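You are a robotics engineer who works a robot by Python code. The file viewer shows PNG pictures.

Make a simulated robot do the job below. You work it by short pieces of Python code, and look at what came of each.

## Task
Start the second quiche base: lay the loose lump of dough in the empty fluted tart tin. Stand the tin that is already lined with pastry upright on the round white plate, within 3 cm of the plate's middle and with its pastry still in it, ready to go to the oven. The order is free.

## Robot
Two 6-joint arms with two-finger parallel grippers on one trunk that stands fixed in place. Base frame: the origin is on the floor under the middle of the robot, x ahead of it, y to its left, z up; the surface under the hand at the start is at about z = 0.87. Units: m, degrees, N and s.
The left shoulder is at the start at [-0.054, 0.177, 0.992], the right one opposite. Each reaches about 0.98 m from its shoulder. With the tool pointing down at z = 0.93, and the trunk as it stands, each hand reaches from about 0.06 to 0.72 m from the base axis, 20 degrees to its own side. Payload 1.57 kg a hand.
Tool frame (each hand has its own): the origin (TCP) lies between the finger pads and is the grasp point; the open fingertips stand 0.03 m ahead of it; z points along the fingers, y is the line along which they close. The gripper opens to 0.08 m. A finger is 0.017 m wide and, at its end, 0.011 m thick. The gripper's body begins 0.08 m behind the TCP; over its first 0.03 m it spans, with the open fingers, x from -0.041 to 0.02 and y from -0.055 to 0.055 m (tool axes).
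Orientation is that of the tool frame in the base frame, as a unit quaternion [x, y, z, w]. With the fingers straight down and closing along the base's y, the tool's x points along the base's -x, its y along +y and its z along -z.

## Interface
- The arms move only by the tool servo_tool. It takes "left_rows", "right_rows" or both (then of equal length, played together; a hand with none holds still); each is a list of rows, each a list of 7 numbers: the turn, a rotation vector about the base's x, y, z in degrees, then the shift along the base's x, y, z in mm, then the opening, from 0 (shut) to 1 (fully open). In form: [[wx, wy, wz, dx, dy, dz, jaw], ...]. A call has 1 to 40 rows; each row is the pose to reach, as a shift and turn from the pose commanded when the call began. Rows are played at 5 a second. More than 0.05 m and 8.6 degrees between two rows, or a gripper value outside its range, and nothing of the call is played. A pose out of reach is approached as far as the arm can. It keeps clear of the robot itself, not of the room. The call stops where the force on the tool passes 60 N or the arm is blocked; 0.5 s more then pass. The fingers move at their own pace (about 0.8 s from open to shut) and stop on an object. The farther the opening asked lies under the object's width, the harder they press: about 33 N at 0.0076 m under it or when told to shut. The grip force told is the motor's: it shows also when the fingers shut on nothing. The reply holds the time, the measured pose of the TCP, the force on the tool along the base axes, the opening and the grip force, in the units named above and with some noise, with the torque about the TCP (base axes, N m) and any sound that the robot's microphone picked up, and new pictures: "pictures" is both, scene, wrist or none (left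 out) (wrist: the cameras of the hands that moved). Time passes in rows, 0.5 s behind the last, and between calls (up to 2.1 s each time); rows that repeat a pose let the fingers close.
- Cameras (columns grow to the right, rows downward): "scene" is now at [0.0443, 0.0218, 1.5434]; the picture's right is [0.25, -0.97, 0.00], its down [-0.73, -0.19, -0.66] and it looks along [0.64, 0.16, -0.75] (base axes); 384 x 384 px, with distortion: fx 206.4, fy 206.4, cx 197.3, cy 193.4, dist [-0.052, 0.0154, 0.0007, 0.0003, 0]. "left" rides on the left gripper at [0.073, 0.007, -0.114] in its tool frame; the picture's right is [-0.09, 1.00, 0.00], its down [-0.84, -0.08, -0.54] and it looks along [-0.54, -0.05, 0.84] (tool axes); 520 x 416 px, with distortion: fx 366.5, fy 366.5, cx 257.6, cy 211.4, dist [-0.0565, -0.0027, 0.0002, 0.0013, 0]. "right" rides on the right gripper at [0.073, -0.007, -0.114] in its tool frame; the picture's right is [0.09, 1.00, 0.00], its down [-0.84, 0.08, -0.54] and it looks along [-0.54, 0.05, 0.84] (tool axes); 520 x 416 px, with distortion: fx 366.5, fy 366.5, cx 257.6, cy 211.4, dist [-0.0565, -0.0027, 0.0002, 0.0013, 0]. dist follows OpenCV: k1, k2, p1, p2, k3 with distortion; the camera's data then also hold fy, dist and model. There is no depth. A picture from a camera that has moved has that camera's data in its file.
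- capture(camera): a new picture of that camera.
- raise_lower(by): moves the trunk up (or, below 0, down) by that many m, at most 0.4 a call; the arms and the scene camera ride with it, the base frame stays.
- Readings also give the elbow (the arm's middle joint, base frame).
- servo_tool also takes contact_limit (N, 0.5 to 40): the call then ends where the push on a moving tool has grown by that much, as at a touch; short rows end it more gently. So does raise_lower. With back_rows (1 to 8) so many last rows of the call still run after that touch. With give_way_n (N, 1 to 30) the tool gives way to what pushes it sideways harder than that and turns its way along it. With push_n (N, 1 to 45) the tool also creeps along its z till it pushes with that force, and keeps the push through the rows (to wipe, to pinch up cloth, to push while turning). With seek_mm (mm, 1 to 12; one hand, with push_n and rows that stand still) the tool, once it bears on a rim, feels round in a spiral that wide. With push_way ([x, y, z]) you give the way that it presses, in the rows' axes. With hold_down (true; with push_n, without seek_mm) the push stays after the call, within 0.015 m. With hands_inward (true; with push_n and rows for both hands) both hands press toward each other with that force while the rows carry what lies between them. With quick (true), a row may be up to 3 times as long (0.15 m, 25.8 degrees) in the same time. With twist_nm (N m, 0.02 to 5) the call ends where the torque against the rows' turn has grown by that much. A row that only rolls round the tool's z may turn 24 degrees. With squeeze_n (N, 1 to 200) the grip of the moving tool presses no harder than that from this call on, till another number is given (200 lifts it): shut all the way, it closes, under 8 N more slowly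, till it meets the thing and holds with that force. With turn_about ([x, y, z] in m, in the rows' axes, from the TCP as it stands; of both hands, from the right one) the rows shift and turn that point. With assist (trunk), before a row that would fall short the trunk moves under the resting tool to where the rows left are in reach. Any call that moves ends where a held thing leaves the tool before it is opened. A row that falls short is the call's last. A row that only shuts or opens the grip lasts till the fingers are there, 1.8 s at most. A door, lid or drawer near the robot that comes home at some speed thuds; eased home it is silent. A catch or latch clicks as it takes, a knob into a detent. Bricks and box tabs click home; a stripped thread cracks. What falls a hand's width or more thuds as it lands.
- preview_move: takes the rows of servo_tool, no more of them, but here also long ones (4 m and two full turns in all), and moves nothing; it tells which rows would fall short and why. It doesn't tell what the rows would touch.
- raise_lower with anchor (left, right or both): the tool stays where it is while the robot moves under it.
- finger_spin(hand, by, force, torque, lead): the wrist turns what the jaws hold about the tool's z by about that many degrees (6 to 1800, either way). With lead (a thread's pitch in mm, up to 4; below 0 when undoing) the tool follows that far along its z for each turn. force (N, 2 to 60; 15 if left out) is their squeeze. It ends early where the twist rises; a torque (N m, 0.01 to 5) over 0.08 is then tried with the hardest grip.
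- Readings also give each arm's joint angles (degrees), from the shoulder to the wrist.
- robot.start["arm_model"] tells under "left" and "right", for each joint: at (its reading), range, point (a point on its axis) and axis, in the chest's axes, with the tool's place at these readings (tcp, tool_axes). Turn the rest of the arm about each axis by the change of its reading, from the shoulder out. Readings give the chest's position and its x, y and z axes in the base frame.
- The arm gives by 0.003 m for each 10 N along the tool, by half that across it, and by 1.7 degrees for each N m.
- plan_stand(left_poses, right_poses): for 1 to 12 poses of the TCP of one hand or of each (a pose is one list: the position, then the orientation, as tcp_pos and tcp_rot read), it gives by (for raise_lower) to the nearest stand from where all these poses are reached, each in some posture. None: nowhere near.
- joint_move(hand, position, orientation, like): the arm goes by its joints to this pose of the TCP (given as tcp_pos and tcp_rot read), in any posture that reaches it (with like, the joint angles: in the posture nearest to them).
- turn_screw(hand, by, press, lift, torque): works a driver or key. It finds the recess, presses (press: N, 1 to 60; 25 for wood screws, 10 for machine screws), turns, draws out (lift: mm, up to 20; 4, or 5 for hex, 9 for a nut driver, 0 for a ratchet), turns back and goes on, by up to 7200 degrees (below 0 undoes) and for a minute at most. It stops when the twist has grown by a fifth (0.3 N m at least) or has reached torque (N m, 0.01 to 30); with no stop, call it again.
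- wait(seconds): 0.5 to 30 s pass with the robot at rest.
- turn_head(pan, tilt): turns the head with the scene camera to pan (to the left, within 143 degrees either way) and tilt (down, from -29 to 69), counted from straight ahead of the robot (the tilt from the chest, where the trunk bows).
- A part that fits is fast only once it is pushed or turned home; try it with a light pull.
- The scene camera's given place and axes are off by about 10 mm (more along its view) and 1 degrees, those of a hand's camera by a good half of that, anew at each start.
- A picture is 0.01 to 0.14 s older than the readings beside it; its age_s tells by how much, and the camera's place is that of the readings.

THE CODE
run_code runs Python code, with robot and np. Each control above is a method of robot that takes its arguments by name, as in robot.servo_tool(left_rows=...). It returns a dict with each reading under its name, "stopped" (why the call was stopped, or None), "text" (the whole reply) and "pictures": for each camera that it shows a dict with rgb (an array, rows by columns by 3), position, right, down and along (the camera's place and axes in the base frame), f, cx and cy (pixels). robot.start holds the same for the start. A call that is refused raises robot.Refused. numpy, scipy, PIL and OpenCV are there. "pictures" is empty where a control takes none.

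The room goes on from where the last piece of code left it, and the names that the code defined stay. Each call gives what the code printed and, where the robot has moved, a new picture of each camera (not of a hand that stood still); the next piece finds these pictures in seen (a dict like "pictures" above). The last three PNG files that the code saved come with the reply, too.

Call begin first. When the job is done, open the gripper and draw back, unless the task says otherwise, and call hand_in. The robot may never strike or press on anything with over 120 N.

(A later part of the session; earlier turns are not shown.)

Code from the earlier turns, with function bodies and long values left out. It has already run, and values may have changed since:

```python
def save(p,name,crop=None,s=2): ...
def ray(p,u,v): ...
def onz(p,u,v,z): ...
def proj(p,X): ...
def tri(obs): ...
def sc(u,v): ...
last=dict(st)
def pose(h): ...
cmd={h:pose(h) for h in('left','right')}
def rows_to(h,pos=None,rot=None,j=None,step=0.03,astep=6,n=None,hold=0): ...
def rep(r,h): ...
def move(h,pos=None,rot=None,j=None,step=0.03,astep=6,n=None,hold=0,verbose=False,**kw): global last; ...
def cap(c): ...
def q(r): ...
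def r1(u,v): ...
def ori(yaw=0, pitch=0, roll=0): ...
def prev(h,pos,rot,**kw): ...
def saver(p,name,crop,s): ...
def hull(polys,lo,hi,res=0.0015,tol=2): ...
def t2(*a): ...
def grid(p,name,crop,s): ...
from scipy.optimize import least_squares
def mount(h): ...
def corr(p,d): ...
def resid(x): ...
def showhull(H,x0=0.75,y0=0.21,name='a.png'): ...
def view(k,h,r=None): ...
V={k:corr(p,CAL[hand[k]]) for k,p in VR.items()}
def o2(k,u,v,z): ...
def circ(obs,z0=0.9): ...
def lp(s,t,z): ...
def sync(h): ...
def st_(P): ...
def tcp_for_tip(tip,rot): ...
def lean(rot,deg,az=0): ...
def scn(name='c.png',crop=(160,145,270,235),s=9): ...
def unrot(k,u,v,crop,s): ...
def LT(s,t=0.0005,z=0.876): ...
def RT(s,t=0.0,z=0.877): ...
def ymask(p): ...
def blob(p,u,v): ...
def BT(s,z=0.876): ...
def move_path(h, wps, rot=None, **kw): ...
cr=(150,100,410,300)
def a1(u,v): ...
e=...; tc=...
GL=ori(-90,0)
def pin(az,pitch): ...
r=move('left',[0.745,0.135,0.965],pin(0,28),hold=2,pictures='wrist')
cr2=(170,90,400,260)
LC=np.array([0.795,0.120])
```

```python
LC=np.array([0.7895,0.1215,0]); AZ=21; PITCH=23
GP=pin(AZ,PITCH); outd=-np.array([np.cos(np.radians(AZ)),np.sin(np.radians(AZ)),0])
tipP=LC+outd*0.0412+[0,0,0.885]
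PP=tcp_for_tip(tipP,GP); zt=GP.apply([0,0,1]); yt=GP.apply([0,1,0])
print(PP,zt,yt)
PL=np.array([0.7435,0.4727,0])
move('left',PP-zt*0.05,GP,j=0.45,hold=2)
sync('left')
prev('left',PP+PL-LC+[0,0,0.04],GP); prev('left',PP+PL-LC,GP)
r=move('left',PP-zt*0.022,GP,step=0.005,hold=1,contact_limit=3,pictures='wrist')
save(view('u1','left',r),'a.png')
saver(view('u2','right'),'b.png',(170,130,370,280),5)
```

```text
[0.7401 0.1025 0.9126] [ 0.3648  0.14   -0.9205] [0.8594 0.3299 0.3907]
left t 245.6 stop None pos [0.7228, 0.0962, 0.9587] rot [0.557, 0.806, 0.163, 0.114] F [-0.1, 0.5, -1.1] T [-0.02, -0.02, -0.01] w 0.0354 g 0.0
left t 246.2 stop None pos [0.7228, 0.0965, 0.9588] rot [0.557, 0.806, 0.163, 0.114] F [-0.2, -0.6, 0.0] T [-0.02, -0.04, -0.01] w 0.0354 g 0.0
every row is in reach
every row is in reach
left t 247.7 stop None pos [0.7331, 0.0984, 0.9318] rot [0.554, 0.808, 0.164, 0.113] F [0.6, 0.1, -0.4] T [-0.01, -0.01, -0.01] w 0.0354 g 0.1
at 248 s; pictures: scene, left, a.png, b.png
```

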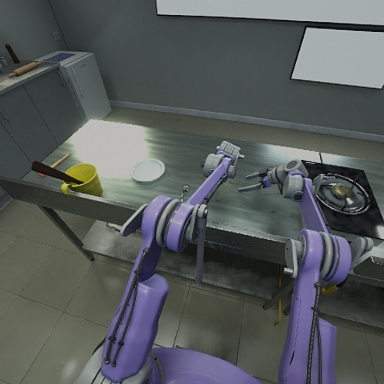

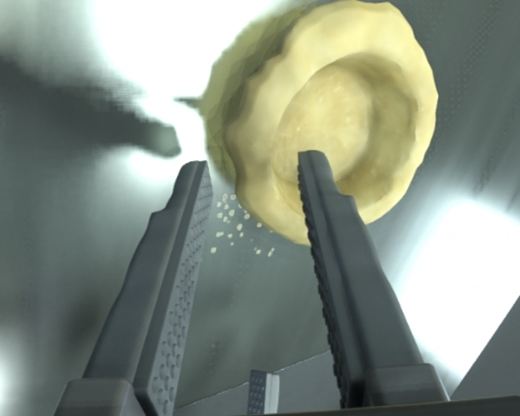

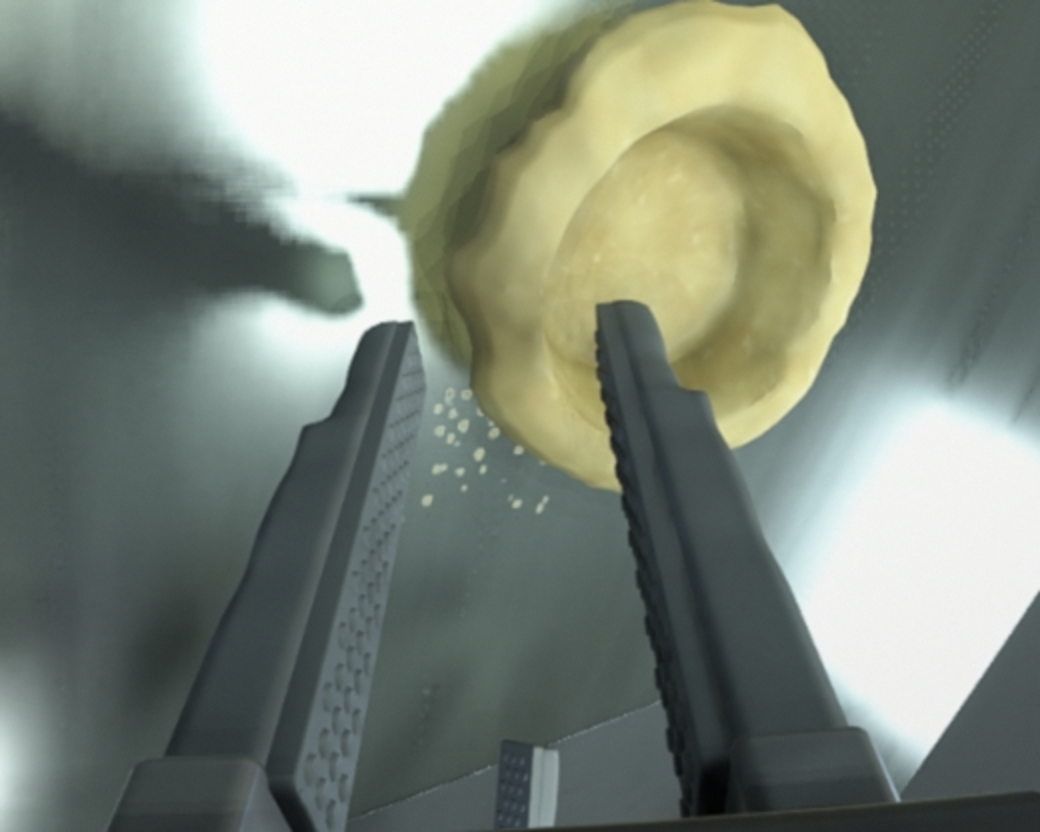

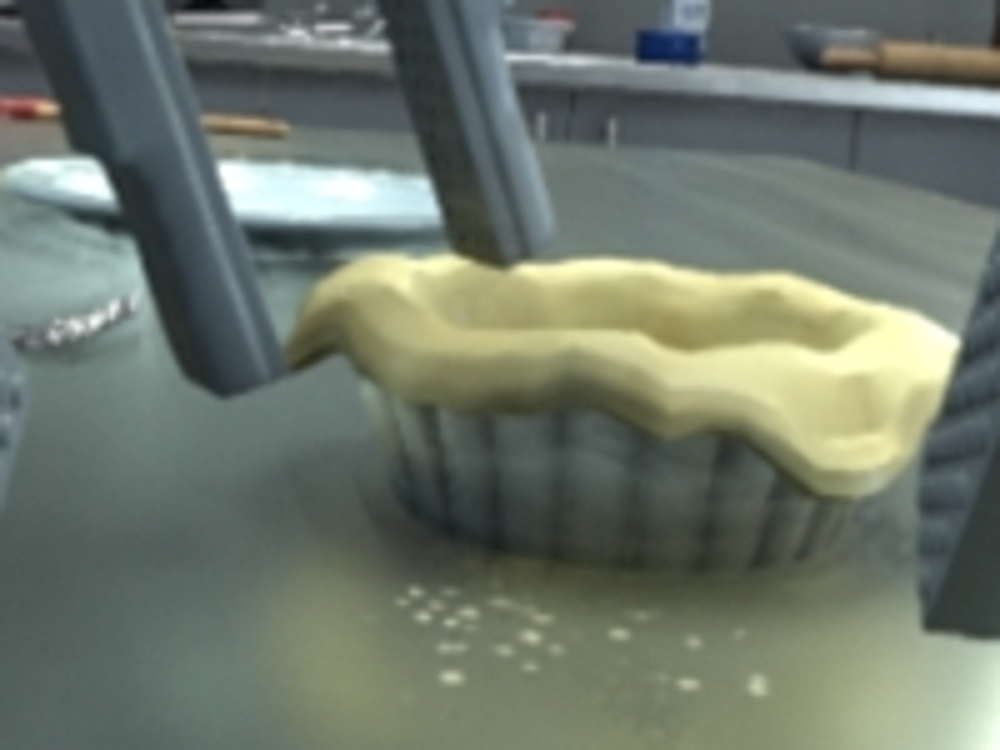

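```python
move('left',j=0.36,n=1,hold=2,squeeze_n=8)
r=move('left',PP,GP,step=0.004,hold=1,contact_limit=3)
r=move('left',j=0.24,n=1,hold=2)
saver(view('u2','right'),'c.png',(170,130,370,280),5)
r=move('left',j=0.17,n=1,hold=2,pictures='wrist')
save(view('u3','left',r),'a.png')
saver(view('u4','right'),'b.png',(170,130,370,280),5)
```

```text
left t 249.1 stop None pos [0.7329, 0.0984, 0.9319] rot [0.554, 0.808, 0.164, 0.113] F [0.7, -0.5, -0.3] T [-0.03, -0.01, 0.01] w 0.0336 g 0.1
left t 250.7 stop None pos [0.7407, 0.1034, 0.9117] rot [0.554, 0.808, 0.164, 0.113] F [0.0, -0.2, 0.1] T [-0.01, 0.03, 0.01] w 0.0296 g 0.0
left t 252.4 stop None pos [0.7408, 0.1012, 0.9113] rot [0.554, 0.808, 0.164, 0.113] F [0.3, 0.2, 0.6] T [-0.01, -0.02, 0.02] w 0.0237 g 0.0
left t 253.4 stop None pos [0.7409, 0.1013, 0.9114] rot [0.554, 0.808, 0.164, 0.113] F [0.1, -0.1, -0.9] T [0.0, 0.02, 0.0] w 0.0121 g 0.4
at 253 s; pictures: scene, left, c.png, a.png, b.png
```

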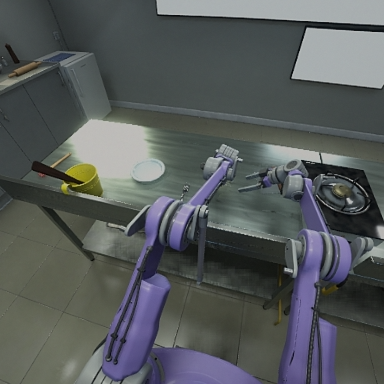

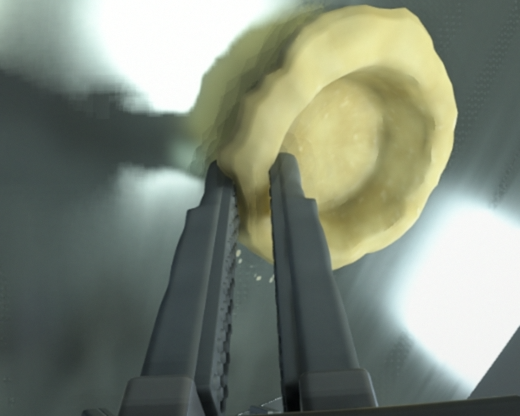

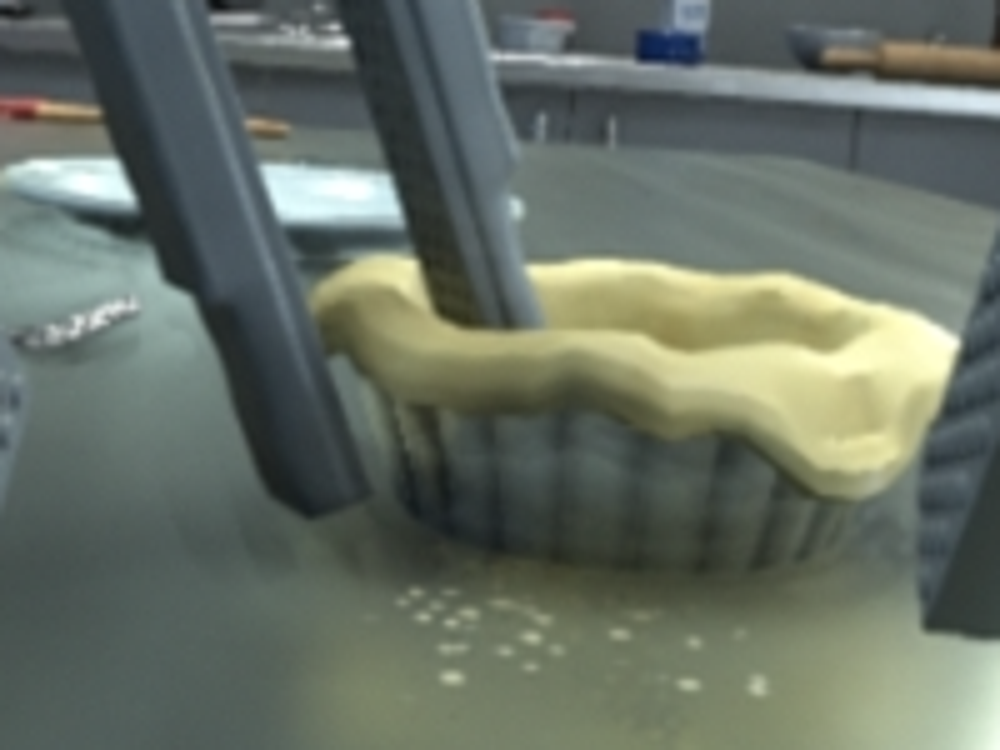

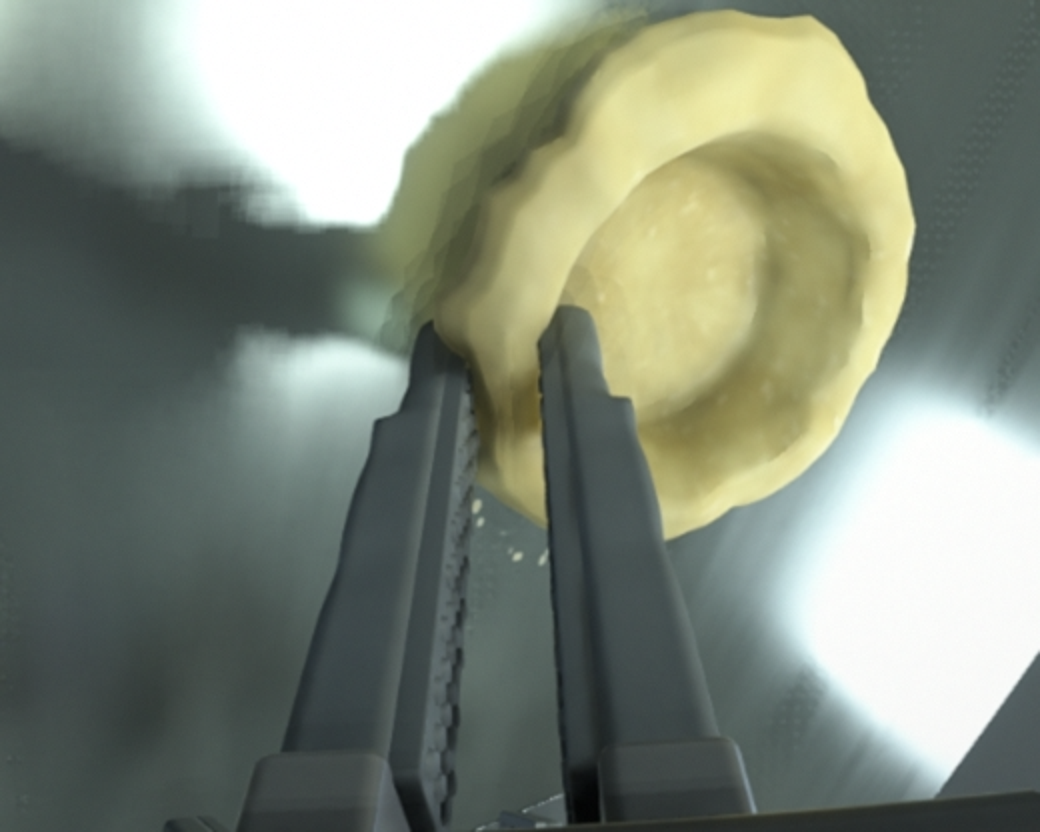

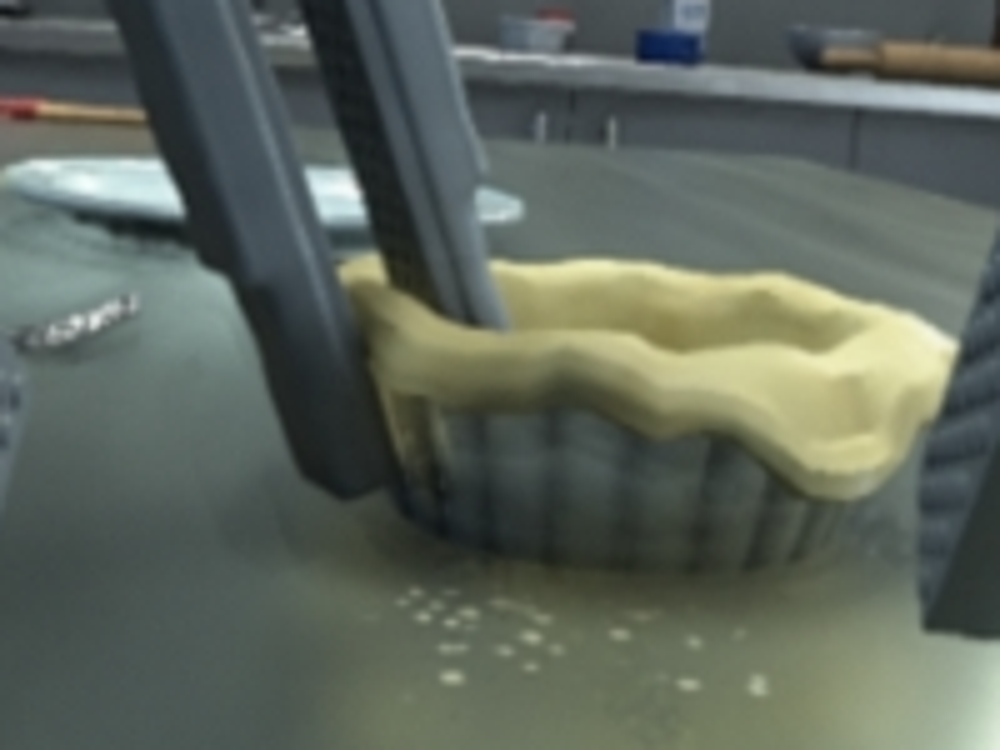

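```python
r=move('left',j=0.09,n=1,hold=3)
saver(view('u2','right'),'c.png',(170,130,370,280),5)
if r['left_grasp_force']<5:
    r=move('left',j=0.04,n=1,hold=3)
r=robot.wait(seconds=1); rep(r,'left')
save(view('u3','left'),'a.png')
saver(view('u4','right'),'b.png',(170,130,370,280),5)
```

```text
!! deviates [ 0.0006 -0.0013 -0.0014]
left t 254.6 stop stopped in row 2 (left hand): the held thing left the tool; the commanded pose is now the measured one pos [0.7407, 0.1012, 0.9112] rot [0.554, 0.808, 0.163, 0.113] F [-0.2, -0.3, -0.7] T [0.01, 0.03, -0.02] w 0.0072 g 1.0
clock: 254.6
left_tcp_pos: [0.7407, 0.1012, 0.9112]
left_tcp_rot: [0.554, 0.808, 0.163, 0.113]
left_contact_force: [-0.2, -0.3, -0.7]
left_mean force: [0.12, 0.17, 0.04]
left_wrist_torque: [0.01, 0.03, -0.02]
left_grip_width: 0.0072
left_grasp_force: 1.0
left_joint angles: [-8.9, 54.0, 0.0, 104.7, -12.9, 66.1, -56.8]
left_elbow: [0.2662, 0.1317, 1.2256]
right_tcp_pos: [0.7338, -0.0341, 0.9281]
right_tcp_rot: [-0.557, 0.725, 0.244, 0.325]
right_contact_force: [0.3, 0.5, -0.1]
right_mean force: [0.13, 0.17, 0.06]
right_wrist_torque: [-0.01, 0.0, -0.02]
right_grip_width: 0.08
right_grasp_force: 0.1
right_joint angles: [1.2, 61.6, 0.0, 104.6, 47.8, 76.5, -84.2]
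right_elbow: [0.2922, -0.1829, 1.1846]
left joints allow a turn about the tool's z of: [110.0, -230.0]
trunk travel left (down, up): [-0.323, 0.004]
chest position: [-0.0511, 0.0008, 1.0477]
chest axes: [[0.9971, 0.0, -0.076], [0.0, 1.0, 0.0], [0.076, 0.0, 0.9971]]
head pan, tilt: [14.3, 48.7]
stopped in row 2 (left hand): the held thing left the tool; the commanded pose is now the measured one
!! deviates [0.     0.0001 0.0004]
left t 256.7 stop stopped in row 4 (left hand): the held thing left the tool; the commanded pose is now the measured one pos [0.7407, 0.1013, 0.9116] rot [0.554, 0.808, 0.164, 0.113] F [-0.3, -0.5, 1.0] T [-0.01, 0.03, -0.01] w 0.0069 g 0.5
clock: 256.7
left_tcp_pos: [0.7407, 0.1013, 0.9116]
left_tcp_rot: [0.554, 0.808, 0.164, 0.113]
left_contact_force: [-0.3, -0.5, 1.0]
left_mean force: [0.07, -0.14, 0.0]
left_wrist_torque: [-0.01, 0.03, -0.01]
left_grip_width: 0.0069
left_grasp_force: 0.5
left_joint angles: [-8.9, 54.0, 0.0, 104.7, -12.9, 66.1, -56.8]
left_elbow: [0.2656, 0.1356, 1.2261]
right_tcp_pos: [0.7336, -0.0342, 0.928]
right_tcp_rot: [-0.556, 0.725, 0.244, 0.325]
right_contact_force: [0.7, -0.5, -0.5]
right_mean force: [0.26, 0.13, -0.16]
right_wrist_torque: [-0.02, -0.03, 0.0]
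right_grip_width: 0.08
right_grasp_force: 0.1
right_joint angles: [1.2, 61.6, 0.0, 104.6, 47.8, 76.5, -84.2]
right_elbow: [0.2922, -0.1829, 1.1846]
left joints allow a turn about the tool's z of: [110.0, -230.0]
trunk travel left (down, up): [-0.323, 0.004]
chest position: [-0.0513, 0.0008, 1.0477]
chest axes: [[0.9971, 0.0, -0.0758], [0.0, 1.0, 0.0], [0.0758, 0.0, 0.9971]]
head pan, tilt: [14.3, 48.7]
stopped in row 4 (left hand): the held thing left the tool; the commanded pose is now the measured one
left t 257.9 stop None pos [0.741, 0.1013, 0.9109] rot [0.554, 0.808, 0.163, 0.113] F [0.1, -0.4, 0.2] T [-0.01, 0.0, -0.04] w 0.0048 g 6.3
at 259 s; pictures: scene, left, c.png, a.png, b.png
```

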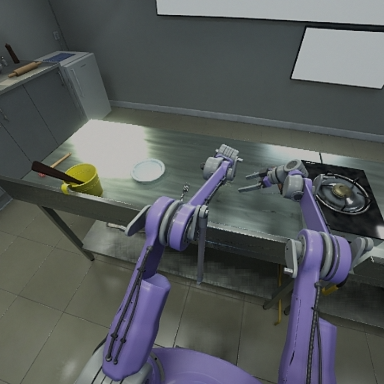

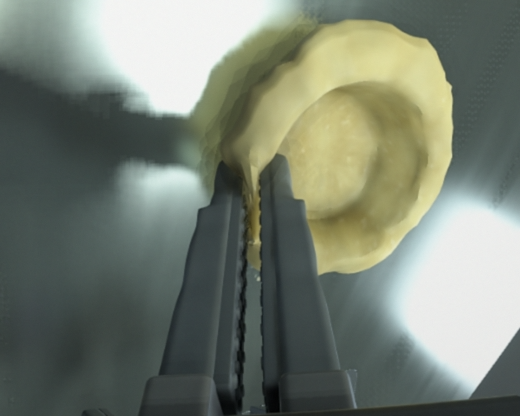

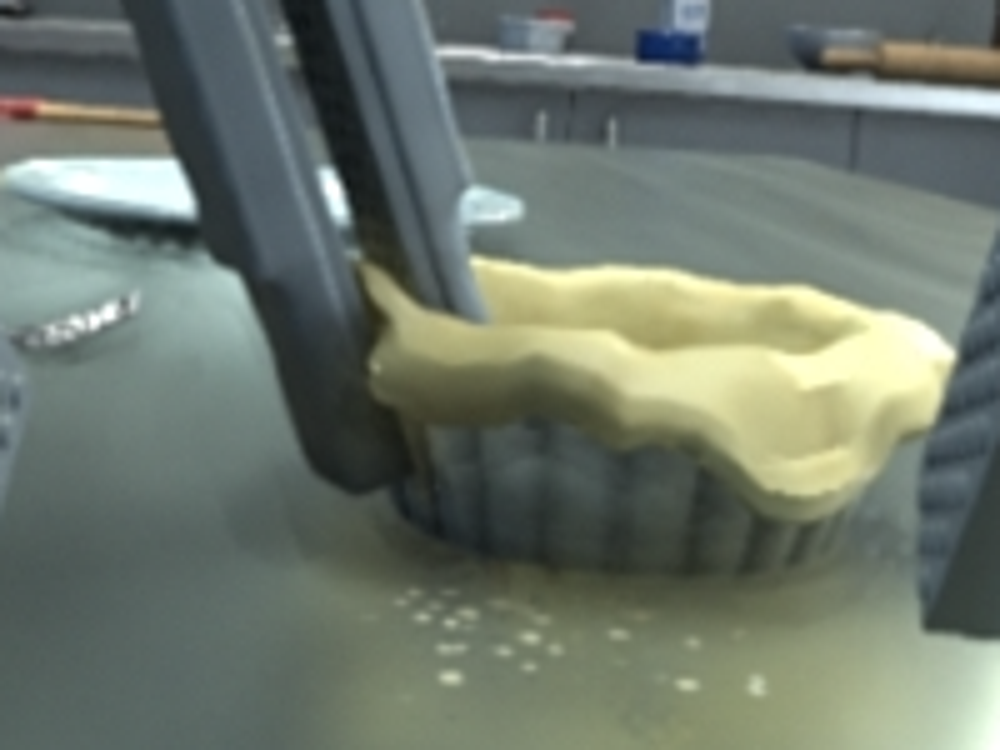

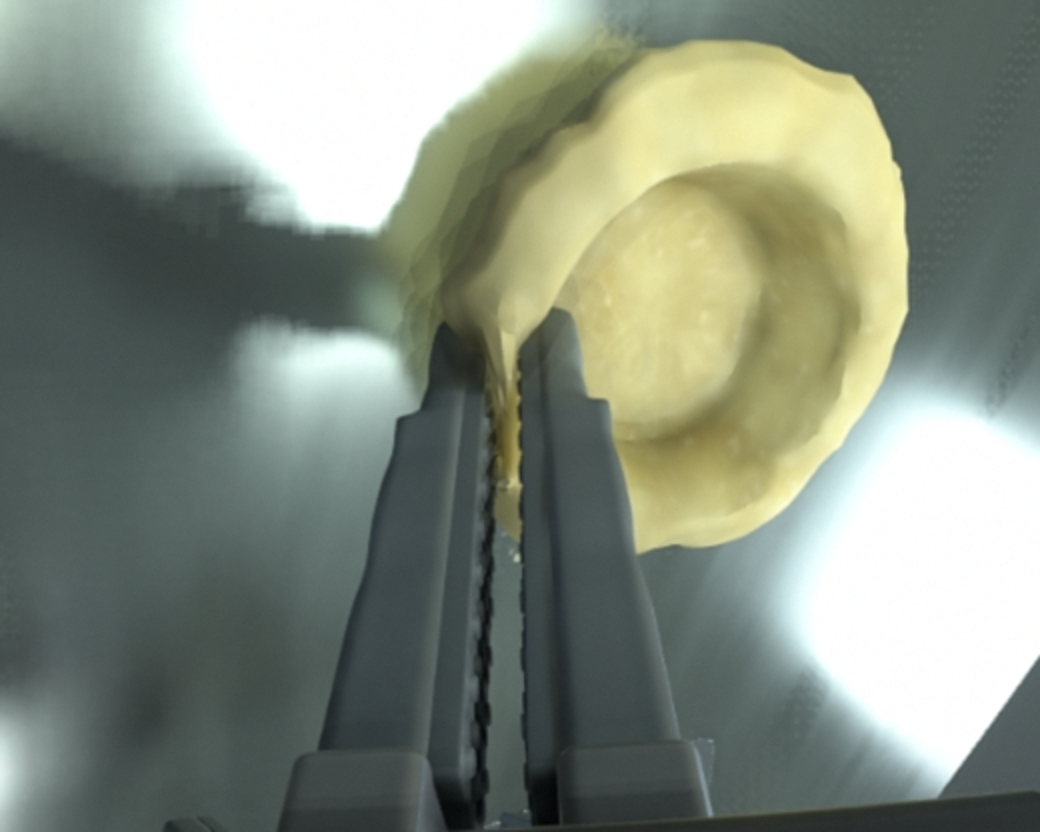

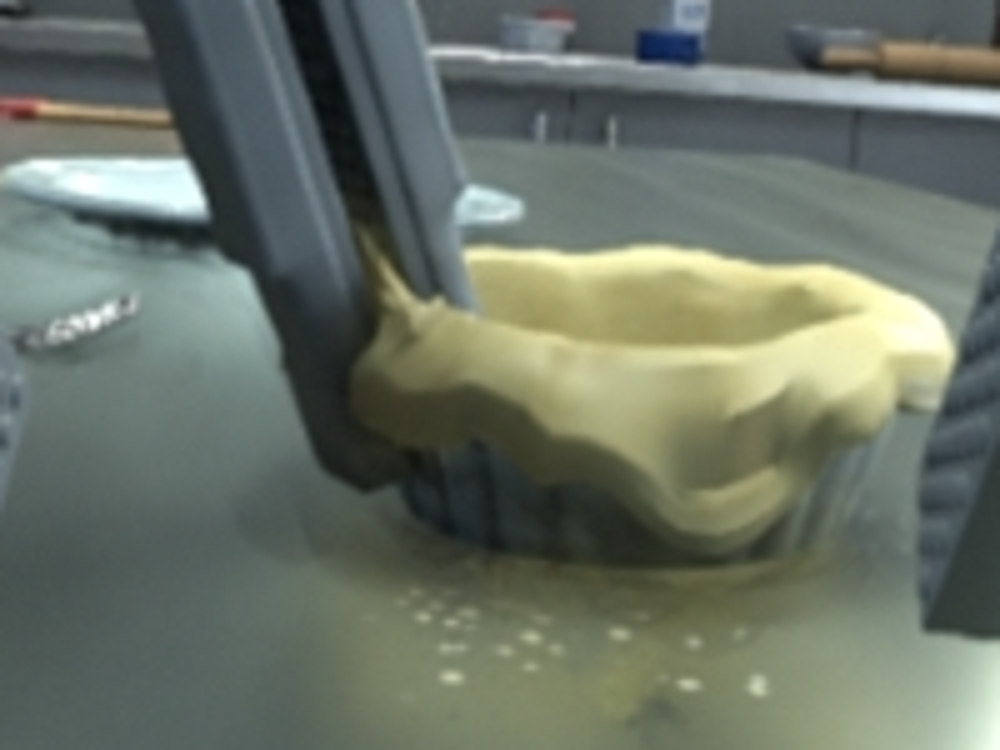

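```python
cmd['left']=pose('left')
r=move('left',cmd['left'][0]+[0,0,0.012],step=0.003,hold=2,pictures='wrist')
save(view('u5','left',r),'a.png')
saver(view('u6','right'),'b.png',(170,130,370,280),5)
```

```text
left t 262.6 stop None pos [0.7409, 0.1031, 0.9233] rot [0.554, 0.809, 0.162, 0.112] F [-0.3, -0.1, -0.7] T [-0.01, 0.04, 0.03] w 0.0048 g 7.0
at 264 s; pictures: scene, left, a.png, b.png
```

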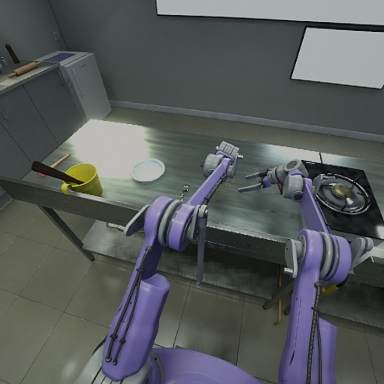

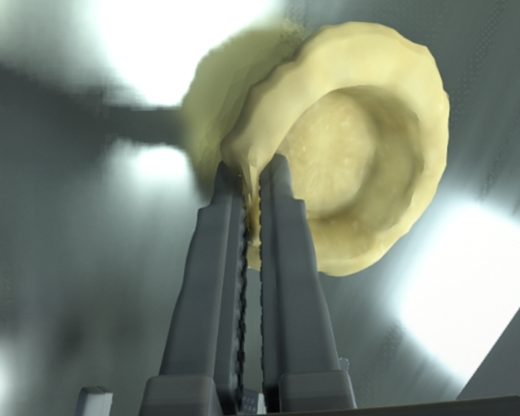

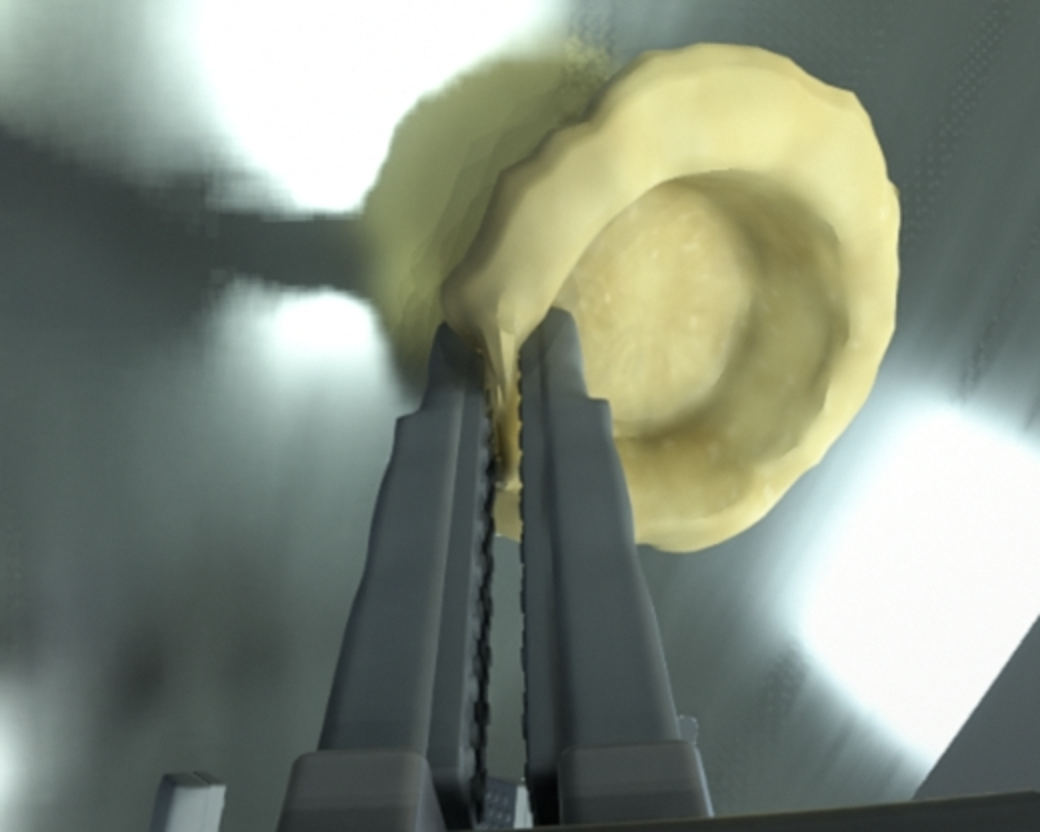

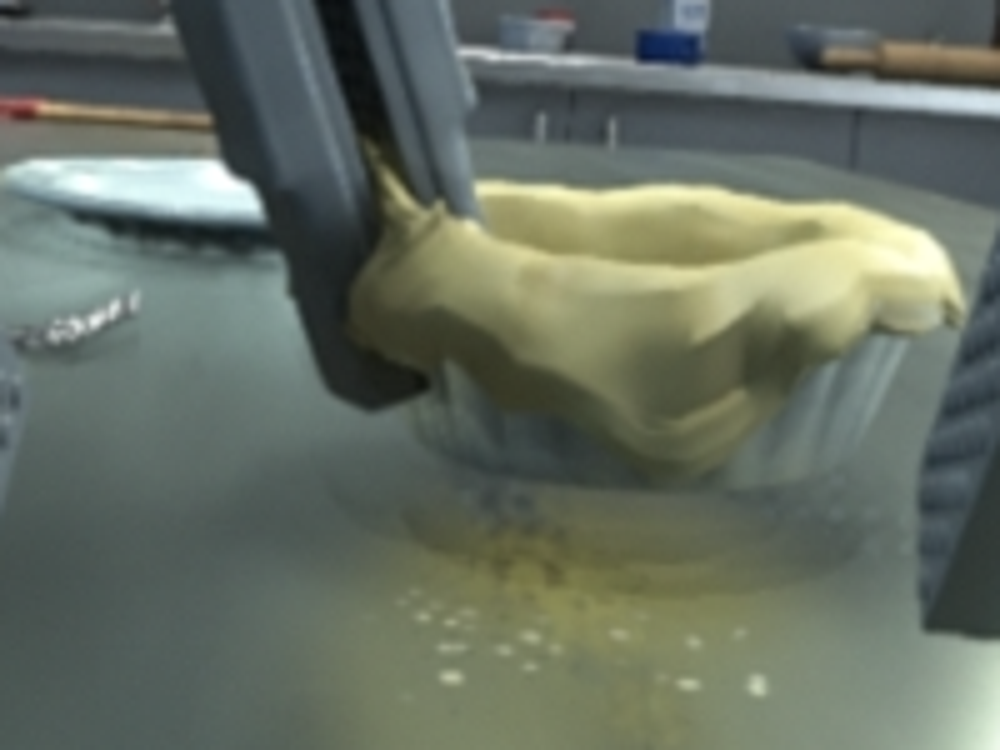

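```python
P=np.array([o2('u5',u,v,0.915)[:2] for u,v in [(700,170),(640,200),(578,262),(780,185),(835,260),(845,320),(815,410),(760,478),(680,512)]])
s=least_squares(lambda x:np.linalg.norm(P-x[:2],axis=1)-x[2],[0.79,0.12,0.04]); print(s.x,s.fun)
off=s.x[:2]-np.array(last['left_tcp_pos'])[:2]; print(off)
assert 0.04<np.linalg.norm(off)<0.062
P0=cmd['left'][0]; tgt=np.array([*(PL[:2]-off),0.948])
wps=[(P0+[0,0,0.010],0.04,1),([P0[0],P0[1],0.948],0.04,2)]
A=np.array([P0[0],P0[1],0.948]); N=18
for i in range(1,N+1):
    f=0.5-0.5*np.cos(np.pi*i/N); wps.append((A+(tgt-A)*f,0.04,1))
wps.append((tgt+[0,0,-0.014],0.04,2))
r=move_path('left',wps,pictures='wrist')
save(view('v1','left',r),'a.png')
saver(view('v2','right'),'b.png',(240,190,400,290),6)
```

```text
[0.7854 0.1127 0.0392] [ 0.0013  0.0006 -0.0003 -0.0006 -0.0019  0.      0.0011  0.0018 -0.002 ]
[0.0445 0.0096]
left t 271.2 stop None pos [0.6976, 0.4628, 0.9345] rot [0.554, 0.808, 0.165, 0.115] F [-0.7, 0.2, -1.6] T [-0.02, 0.05, 0.01] w 0.0048 g 7.1
at 272 s; pictures: scene, left, a.png, b.png
```

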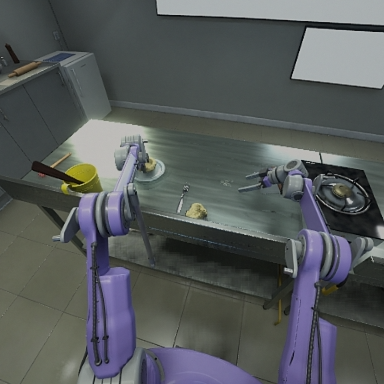

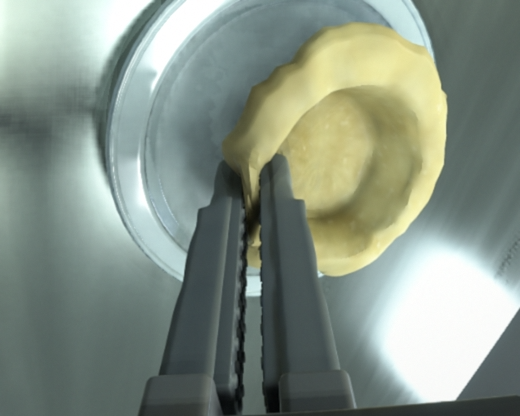

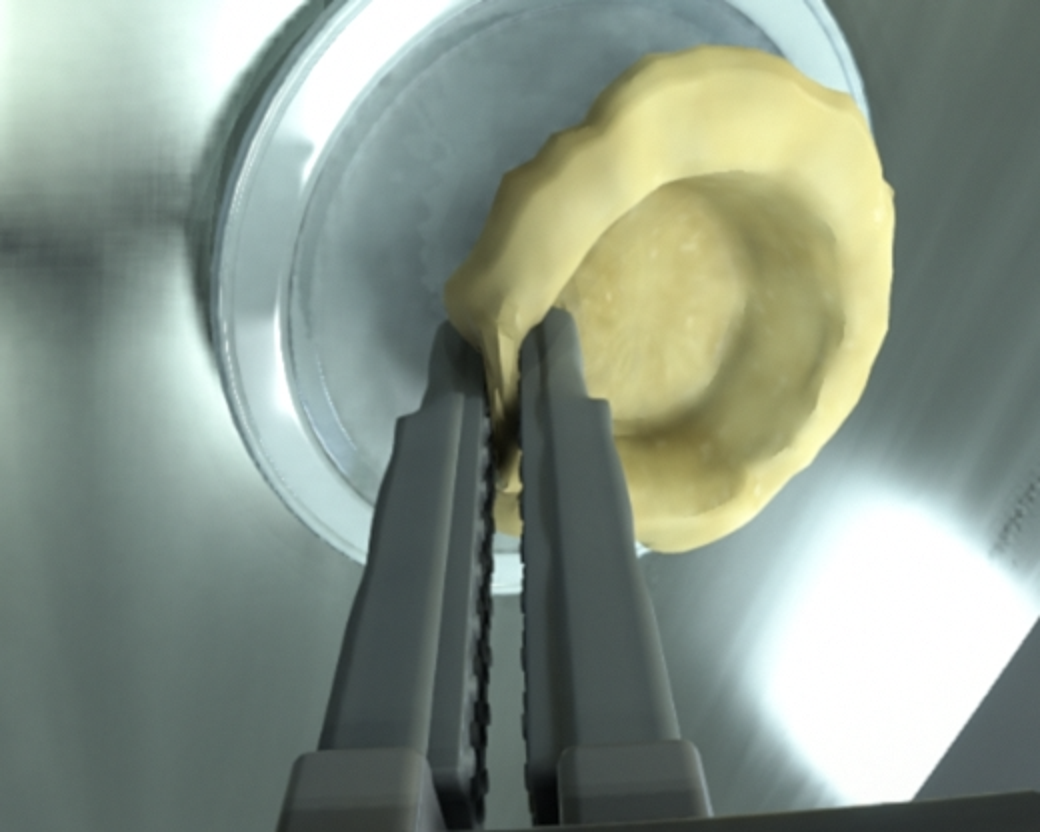

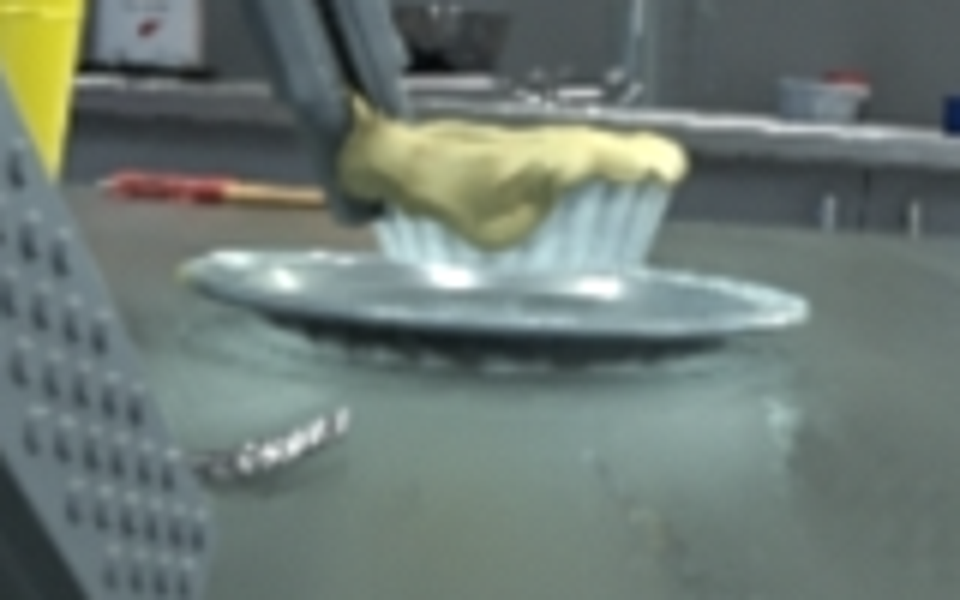

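```python
pc,e=circ([('v1',212,290),('v1',240,160),('v1',330,12),('v1',250,450),('v1',360,562),('v1',505,595),('v1',868,110),('v1',825,5),('p1',386,420),('p1',580,565),('p1',460,535),('p1',720,525),('p1',610,264),('p1',470,305),('L0',546,565),('L0',660,652),('L0',680,461),('L0',760,622)],0.885); print(pc,e)
assert np.linalg.norm(pc[:2]-PL[:2])<0.012
tgt=np.array([*(pc[:2]-off),0.928])
move('left',tgt,step=0.004)
r=move('left',[tgt[0],tgt[1],0.911],step=0.0015,contact_limit=2.5,hold=1,pictures='wrist')
save(view('v3','left',r),'a.png')
saver(view('v4','right'),'b.png',(240,190,400,290),6)
```

```text
[0.7432 0.4718 0.8859 0.089 ] 0.0008424772533187717
left t 275.8 stop None pos [0.6986, 0.4628, 0.9279] rot [0.554, 0.808, 0.165, 0.115] F [0.7, -0.5, -1.6] T [-0.04, 0.04, -0.01] w 0.0048 g 7.3
!! deviates [-0.0002 -0.0001  0.0055]
left t 278.5 stop stopped in row 10 (left hand): the force on the tool changed by as much as was asked; the commanded pose now lies on the row's line, as far along as the tool got pos [0.6985, 0.4621, 0.9165] rot [0.554, 0.808, 0.165, 0.115] F [-0.1, 0.0, -0.2] T [-0.01, 0.06, 0.04] w 0.0048 g 6.9
clock: 278.5
left_tcp_pos: [0.6985, 0.4621, 0.9165]
left_tcp_rot: [0.554, 0.808, 0.165, 0.115]
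left_contact_force: [-0.1, 0.0, -0.2]
left_wrist_torque: [-0.01, 0.06, 0.04]
left_grip_width: 0.0048
left_grasp_force: 6.9
left_joint angles: [22.0, 53.5, 0.0, 104.9, 2.2, 62.8, -90.9]
left_elbow: [0.25, 0.2808, 1.226]
right_tcp_pos: [0.7337, -0.0341, 0.9279]
right_tcp_rot: [-0.557, 0.725, 0.244, 0.325]
right_contact_force: [-0.5, -0.4, 0.0]
right_wrist_torque: [-0.01, 0.03, -0.02]
right_grip_width: 0.08
right_grasp_force: 0.1
right_joint angles: [1.2, 61.6, 0.0, 104.6, 47.8, 76.5, -84.2]
right_elbow: [0.2922, -0.1829, 1.1846]
left joints allow a turn about the tool's z of: [80.0, -260.0]
trunk travel left (down, up): [-0.323, 0.004]
chest position: [-0.0513, 0.0008, 1.0477]
chest axes: [[0.9971, 0.0, -0.076], [0.0, 1.0, 0.0], [0.076, 0.0, 0.9971]]
head pan, tilt: [14.3, 48.7]
stopped in row 10 (left hand): the force on the tool changed by as much as was asked; the commanded pose now lies on the row's line, as far along as the tool got
at 280 s; pictures: scene, left, a.png, b.png
```

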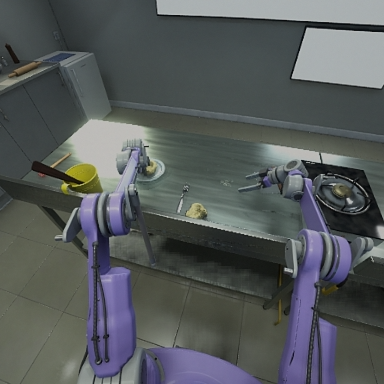

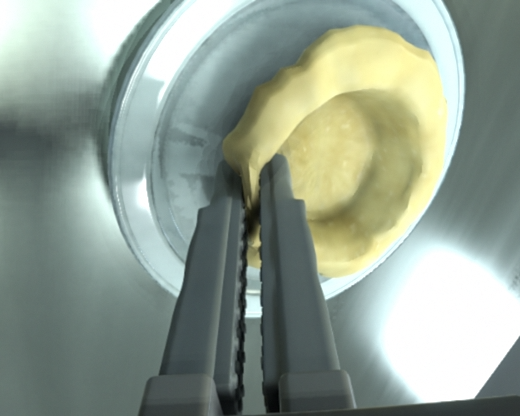

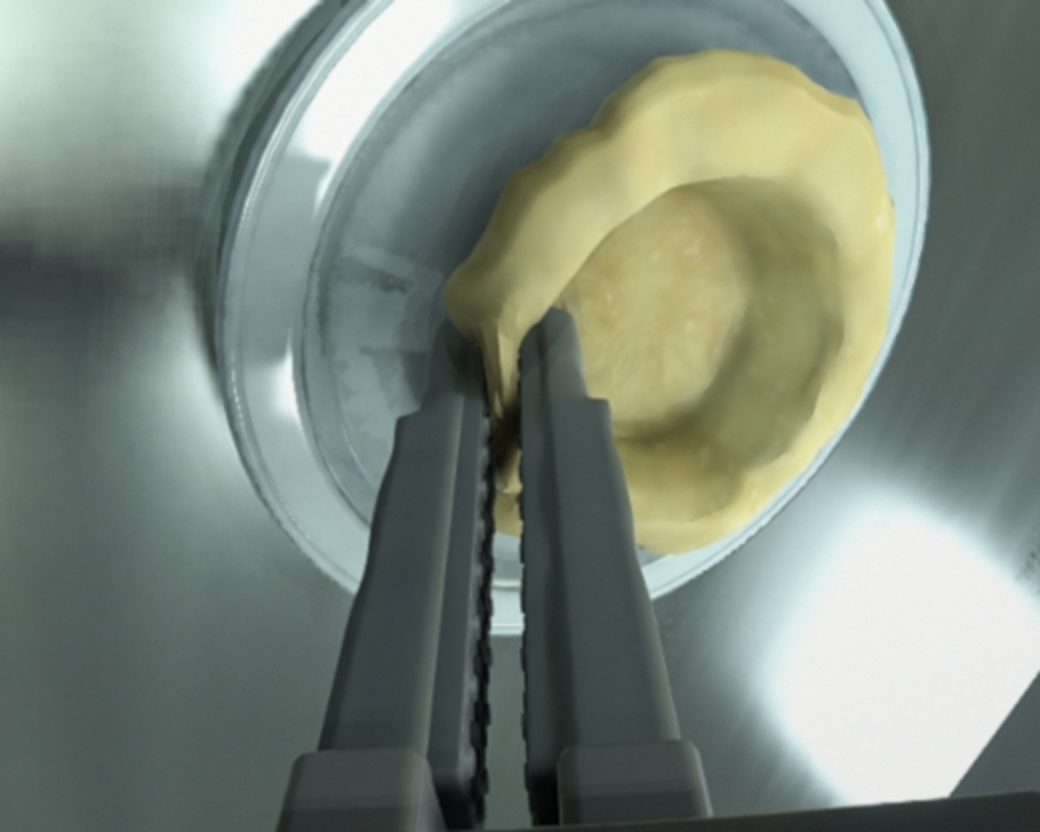

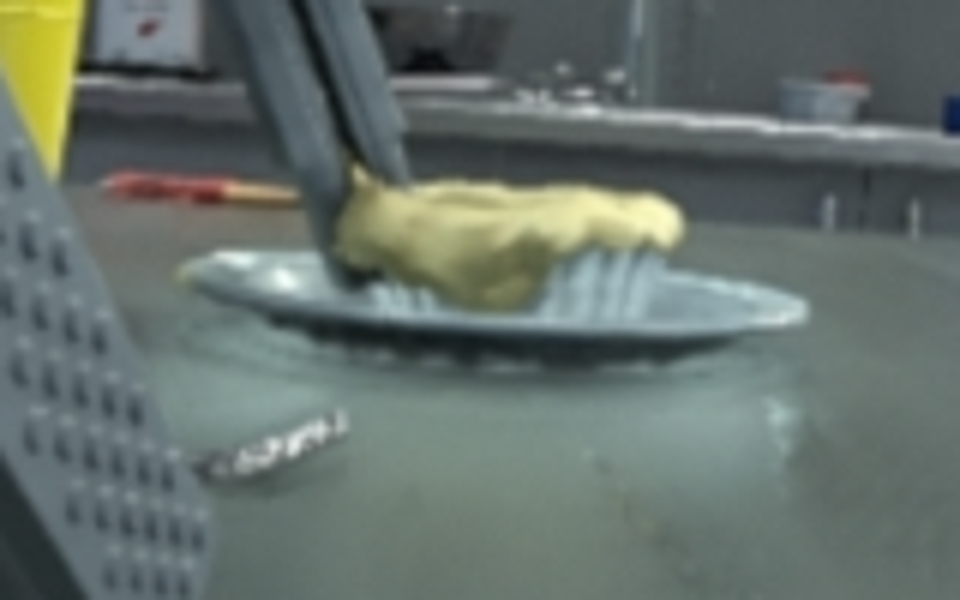

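```python
r=move('left',cmd['left'][0]+[0,0,-0.0015],n=1,hold=3)
r=move('left',j=0.18,n=1,hold=2)
r=move('left',cmd['left'][0]+[0,0,0.0015],j=0.40,n=2,hold=3,pictures='wrist')
save(view('v5','left',r),'c.png')
r=move('left',cmd['left'][0]-zt*0.05,step=0.006,pictures='wrist')
save(view('v6','left',r),'a.png')
saver(view('v7','right'),'b.png',(240,190,400,290),6)
```

```text
left t 281.4 stop None pos [0.6982, 0.462, 0.9163] rot [0.553, 0.808, 0.166, 0.115] F [0.6, -0.2, 2.0] T [0.03, -0.02, 0.01] w 0.0045 g 6.4
left t 282.6 stop None pos [0.6981, 0.4632, 0.9154] rot [0.554, 0.808, 0.164, 0.114] F [-0.6, 0.3, 0.4] T [0.02, -0.04, 0.05] w 0.0143 g 0.0
left t 284.0 stop None pos [0.6983, 0.4617, 0.9159] rot [0.554, 0.808, 0.164, 0.114] F [0.1, 0.1, -0.1] T [-0.04, -0.02, -0.03] w 0.0317 g 0.1
left t 286.2 stop None pos [0.6811, 0.4543, 0.963] rot [0.554, 0.808, 0.164, 0.114] F [-0.2, 0.1, 1.0] T [0.02, 0.03, 0.03] w 0.0317 g 0.1
at 286 s; pictures: scene, left, c.png, a.png, b.png
```

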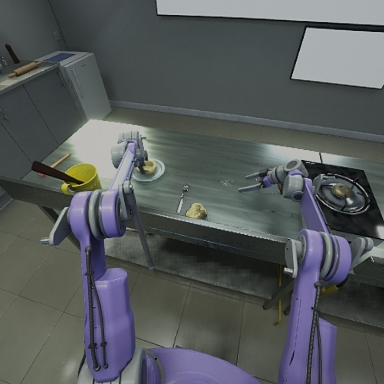

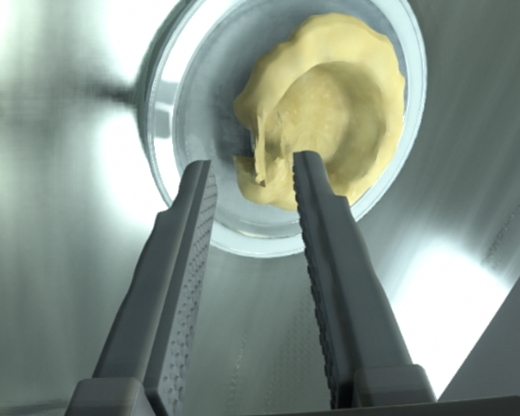

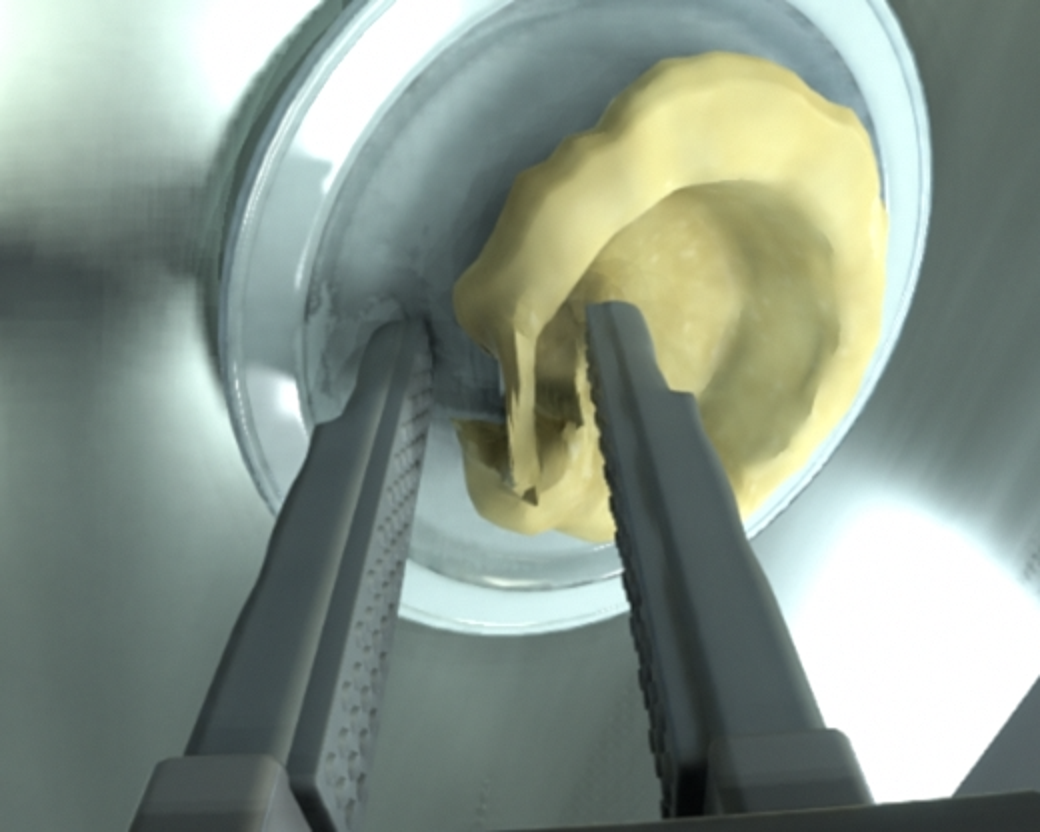

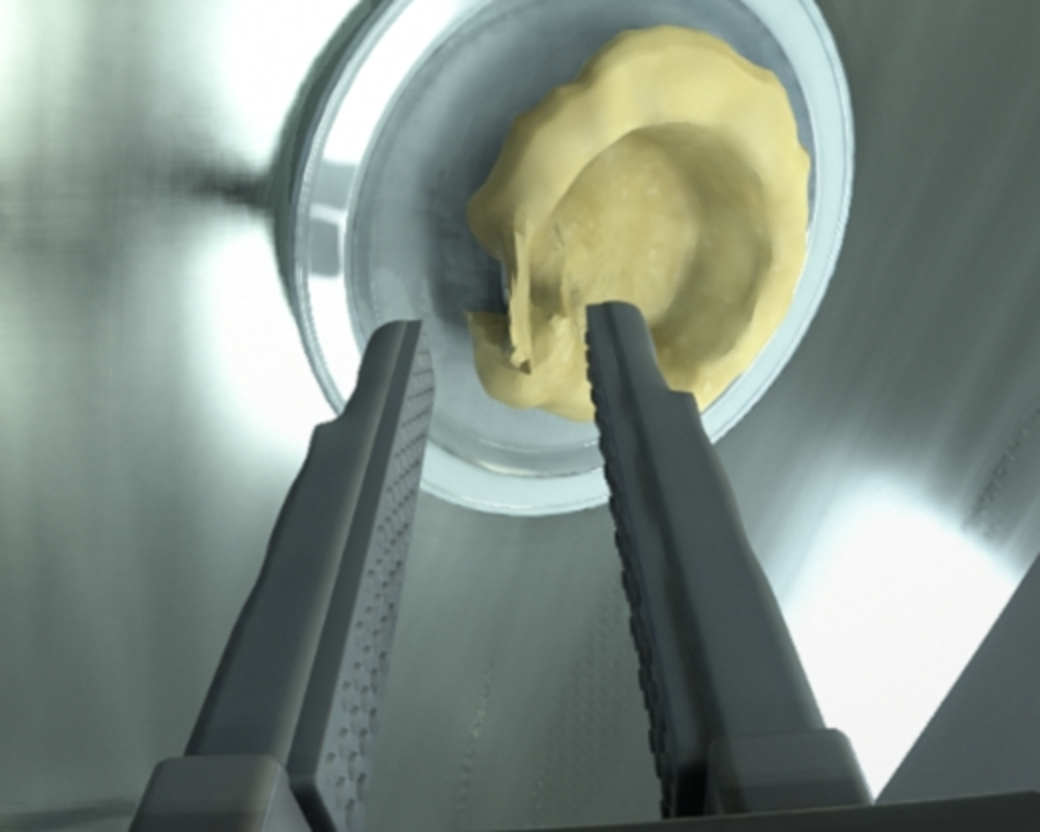

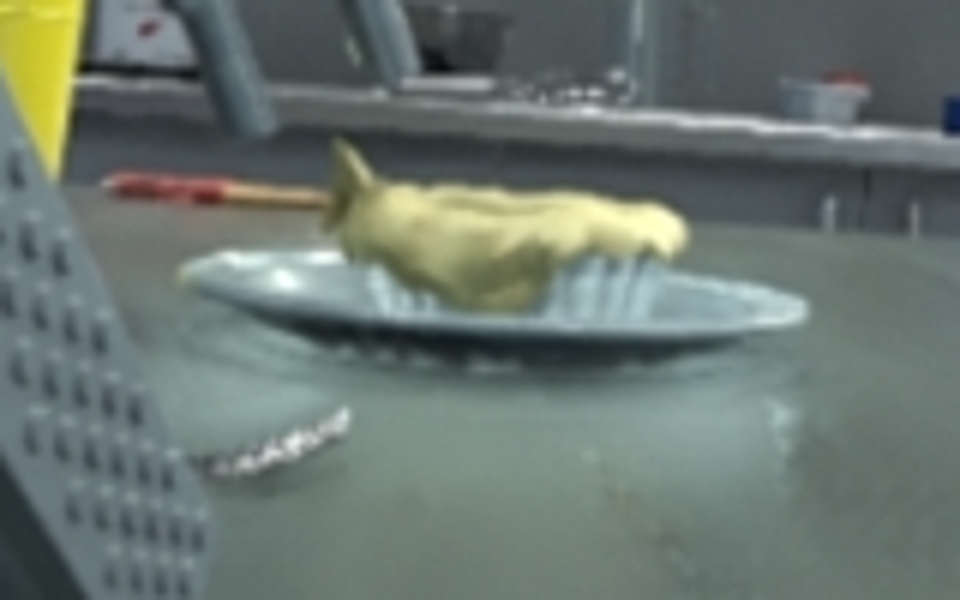

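```python
r=move('left',[0.70,0.455,1.02],pin(21,20),j=1.0,hold=2,pictures='wrist',squeeze_n=200)
save(view('w1','left',r),'a.png')
r=move('left',[0.655,0.44,0.99],ori(21,20),hold=2,pictures='wrist')
save(view('w2','left',r),'b.png')
r=move('left',[0.66,0.44,0.945],ori(21,42),step=0.015,hold=2,pictures='wrist')
saver(view('w3','left',r),'c.png',(100,60,420,300),3.2)
```

```text
left t 287.4 stop None pos [0.7002, 0.456, 1.02] rot [0.557, 0.812, 0.143, 0.095] F [-1.0, 1.0, -0.9] T [-0.02, 0.0, 0.01] w 0.0796 g 0.1
left t 290.9 stop None pos [0.6552, 0.4404, 0.9898] rot [-0.181, 0.968, 0.028, 0.173] F [-0.4, -0.1, -0.3] T [0.01, -0.02, -0.02] w 0.0796 g 0.0
left t 292.2 stop None pos [0.66, 0.4418, 0.9448] rot [-0.172, 0.918, 0.062, 0.351] F [-0.2, -0.9, -0.2] T [0.01, -0.02, 0.03] w 0.0796 g 0.0
at 292 s; pictures: scene, left, a.png, b.png, c.png
```

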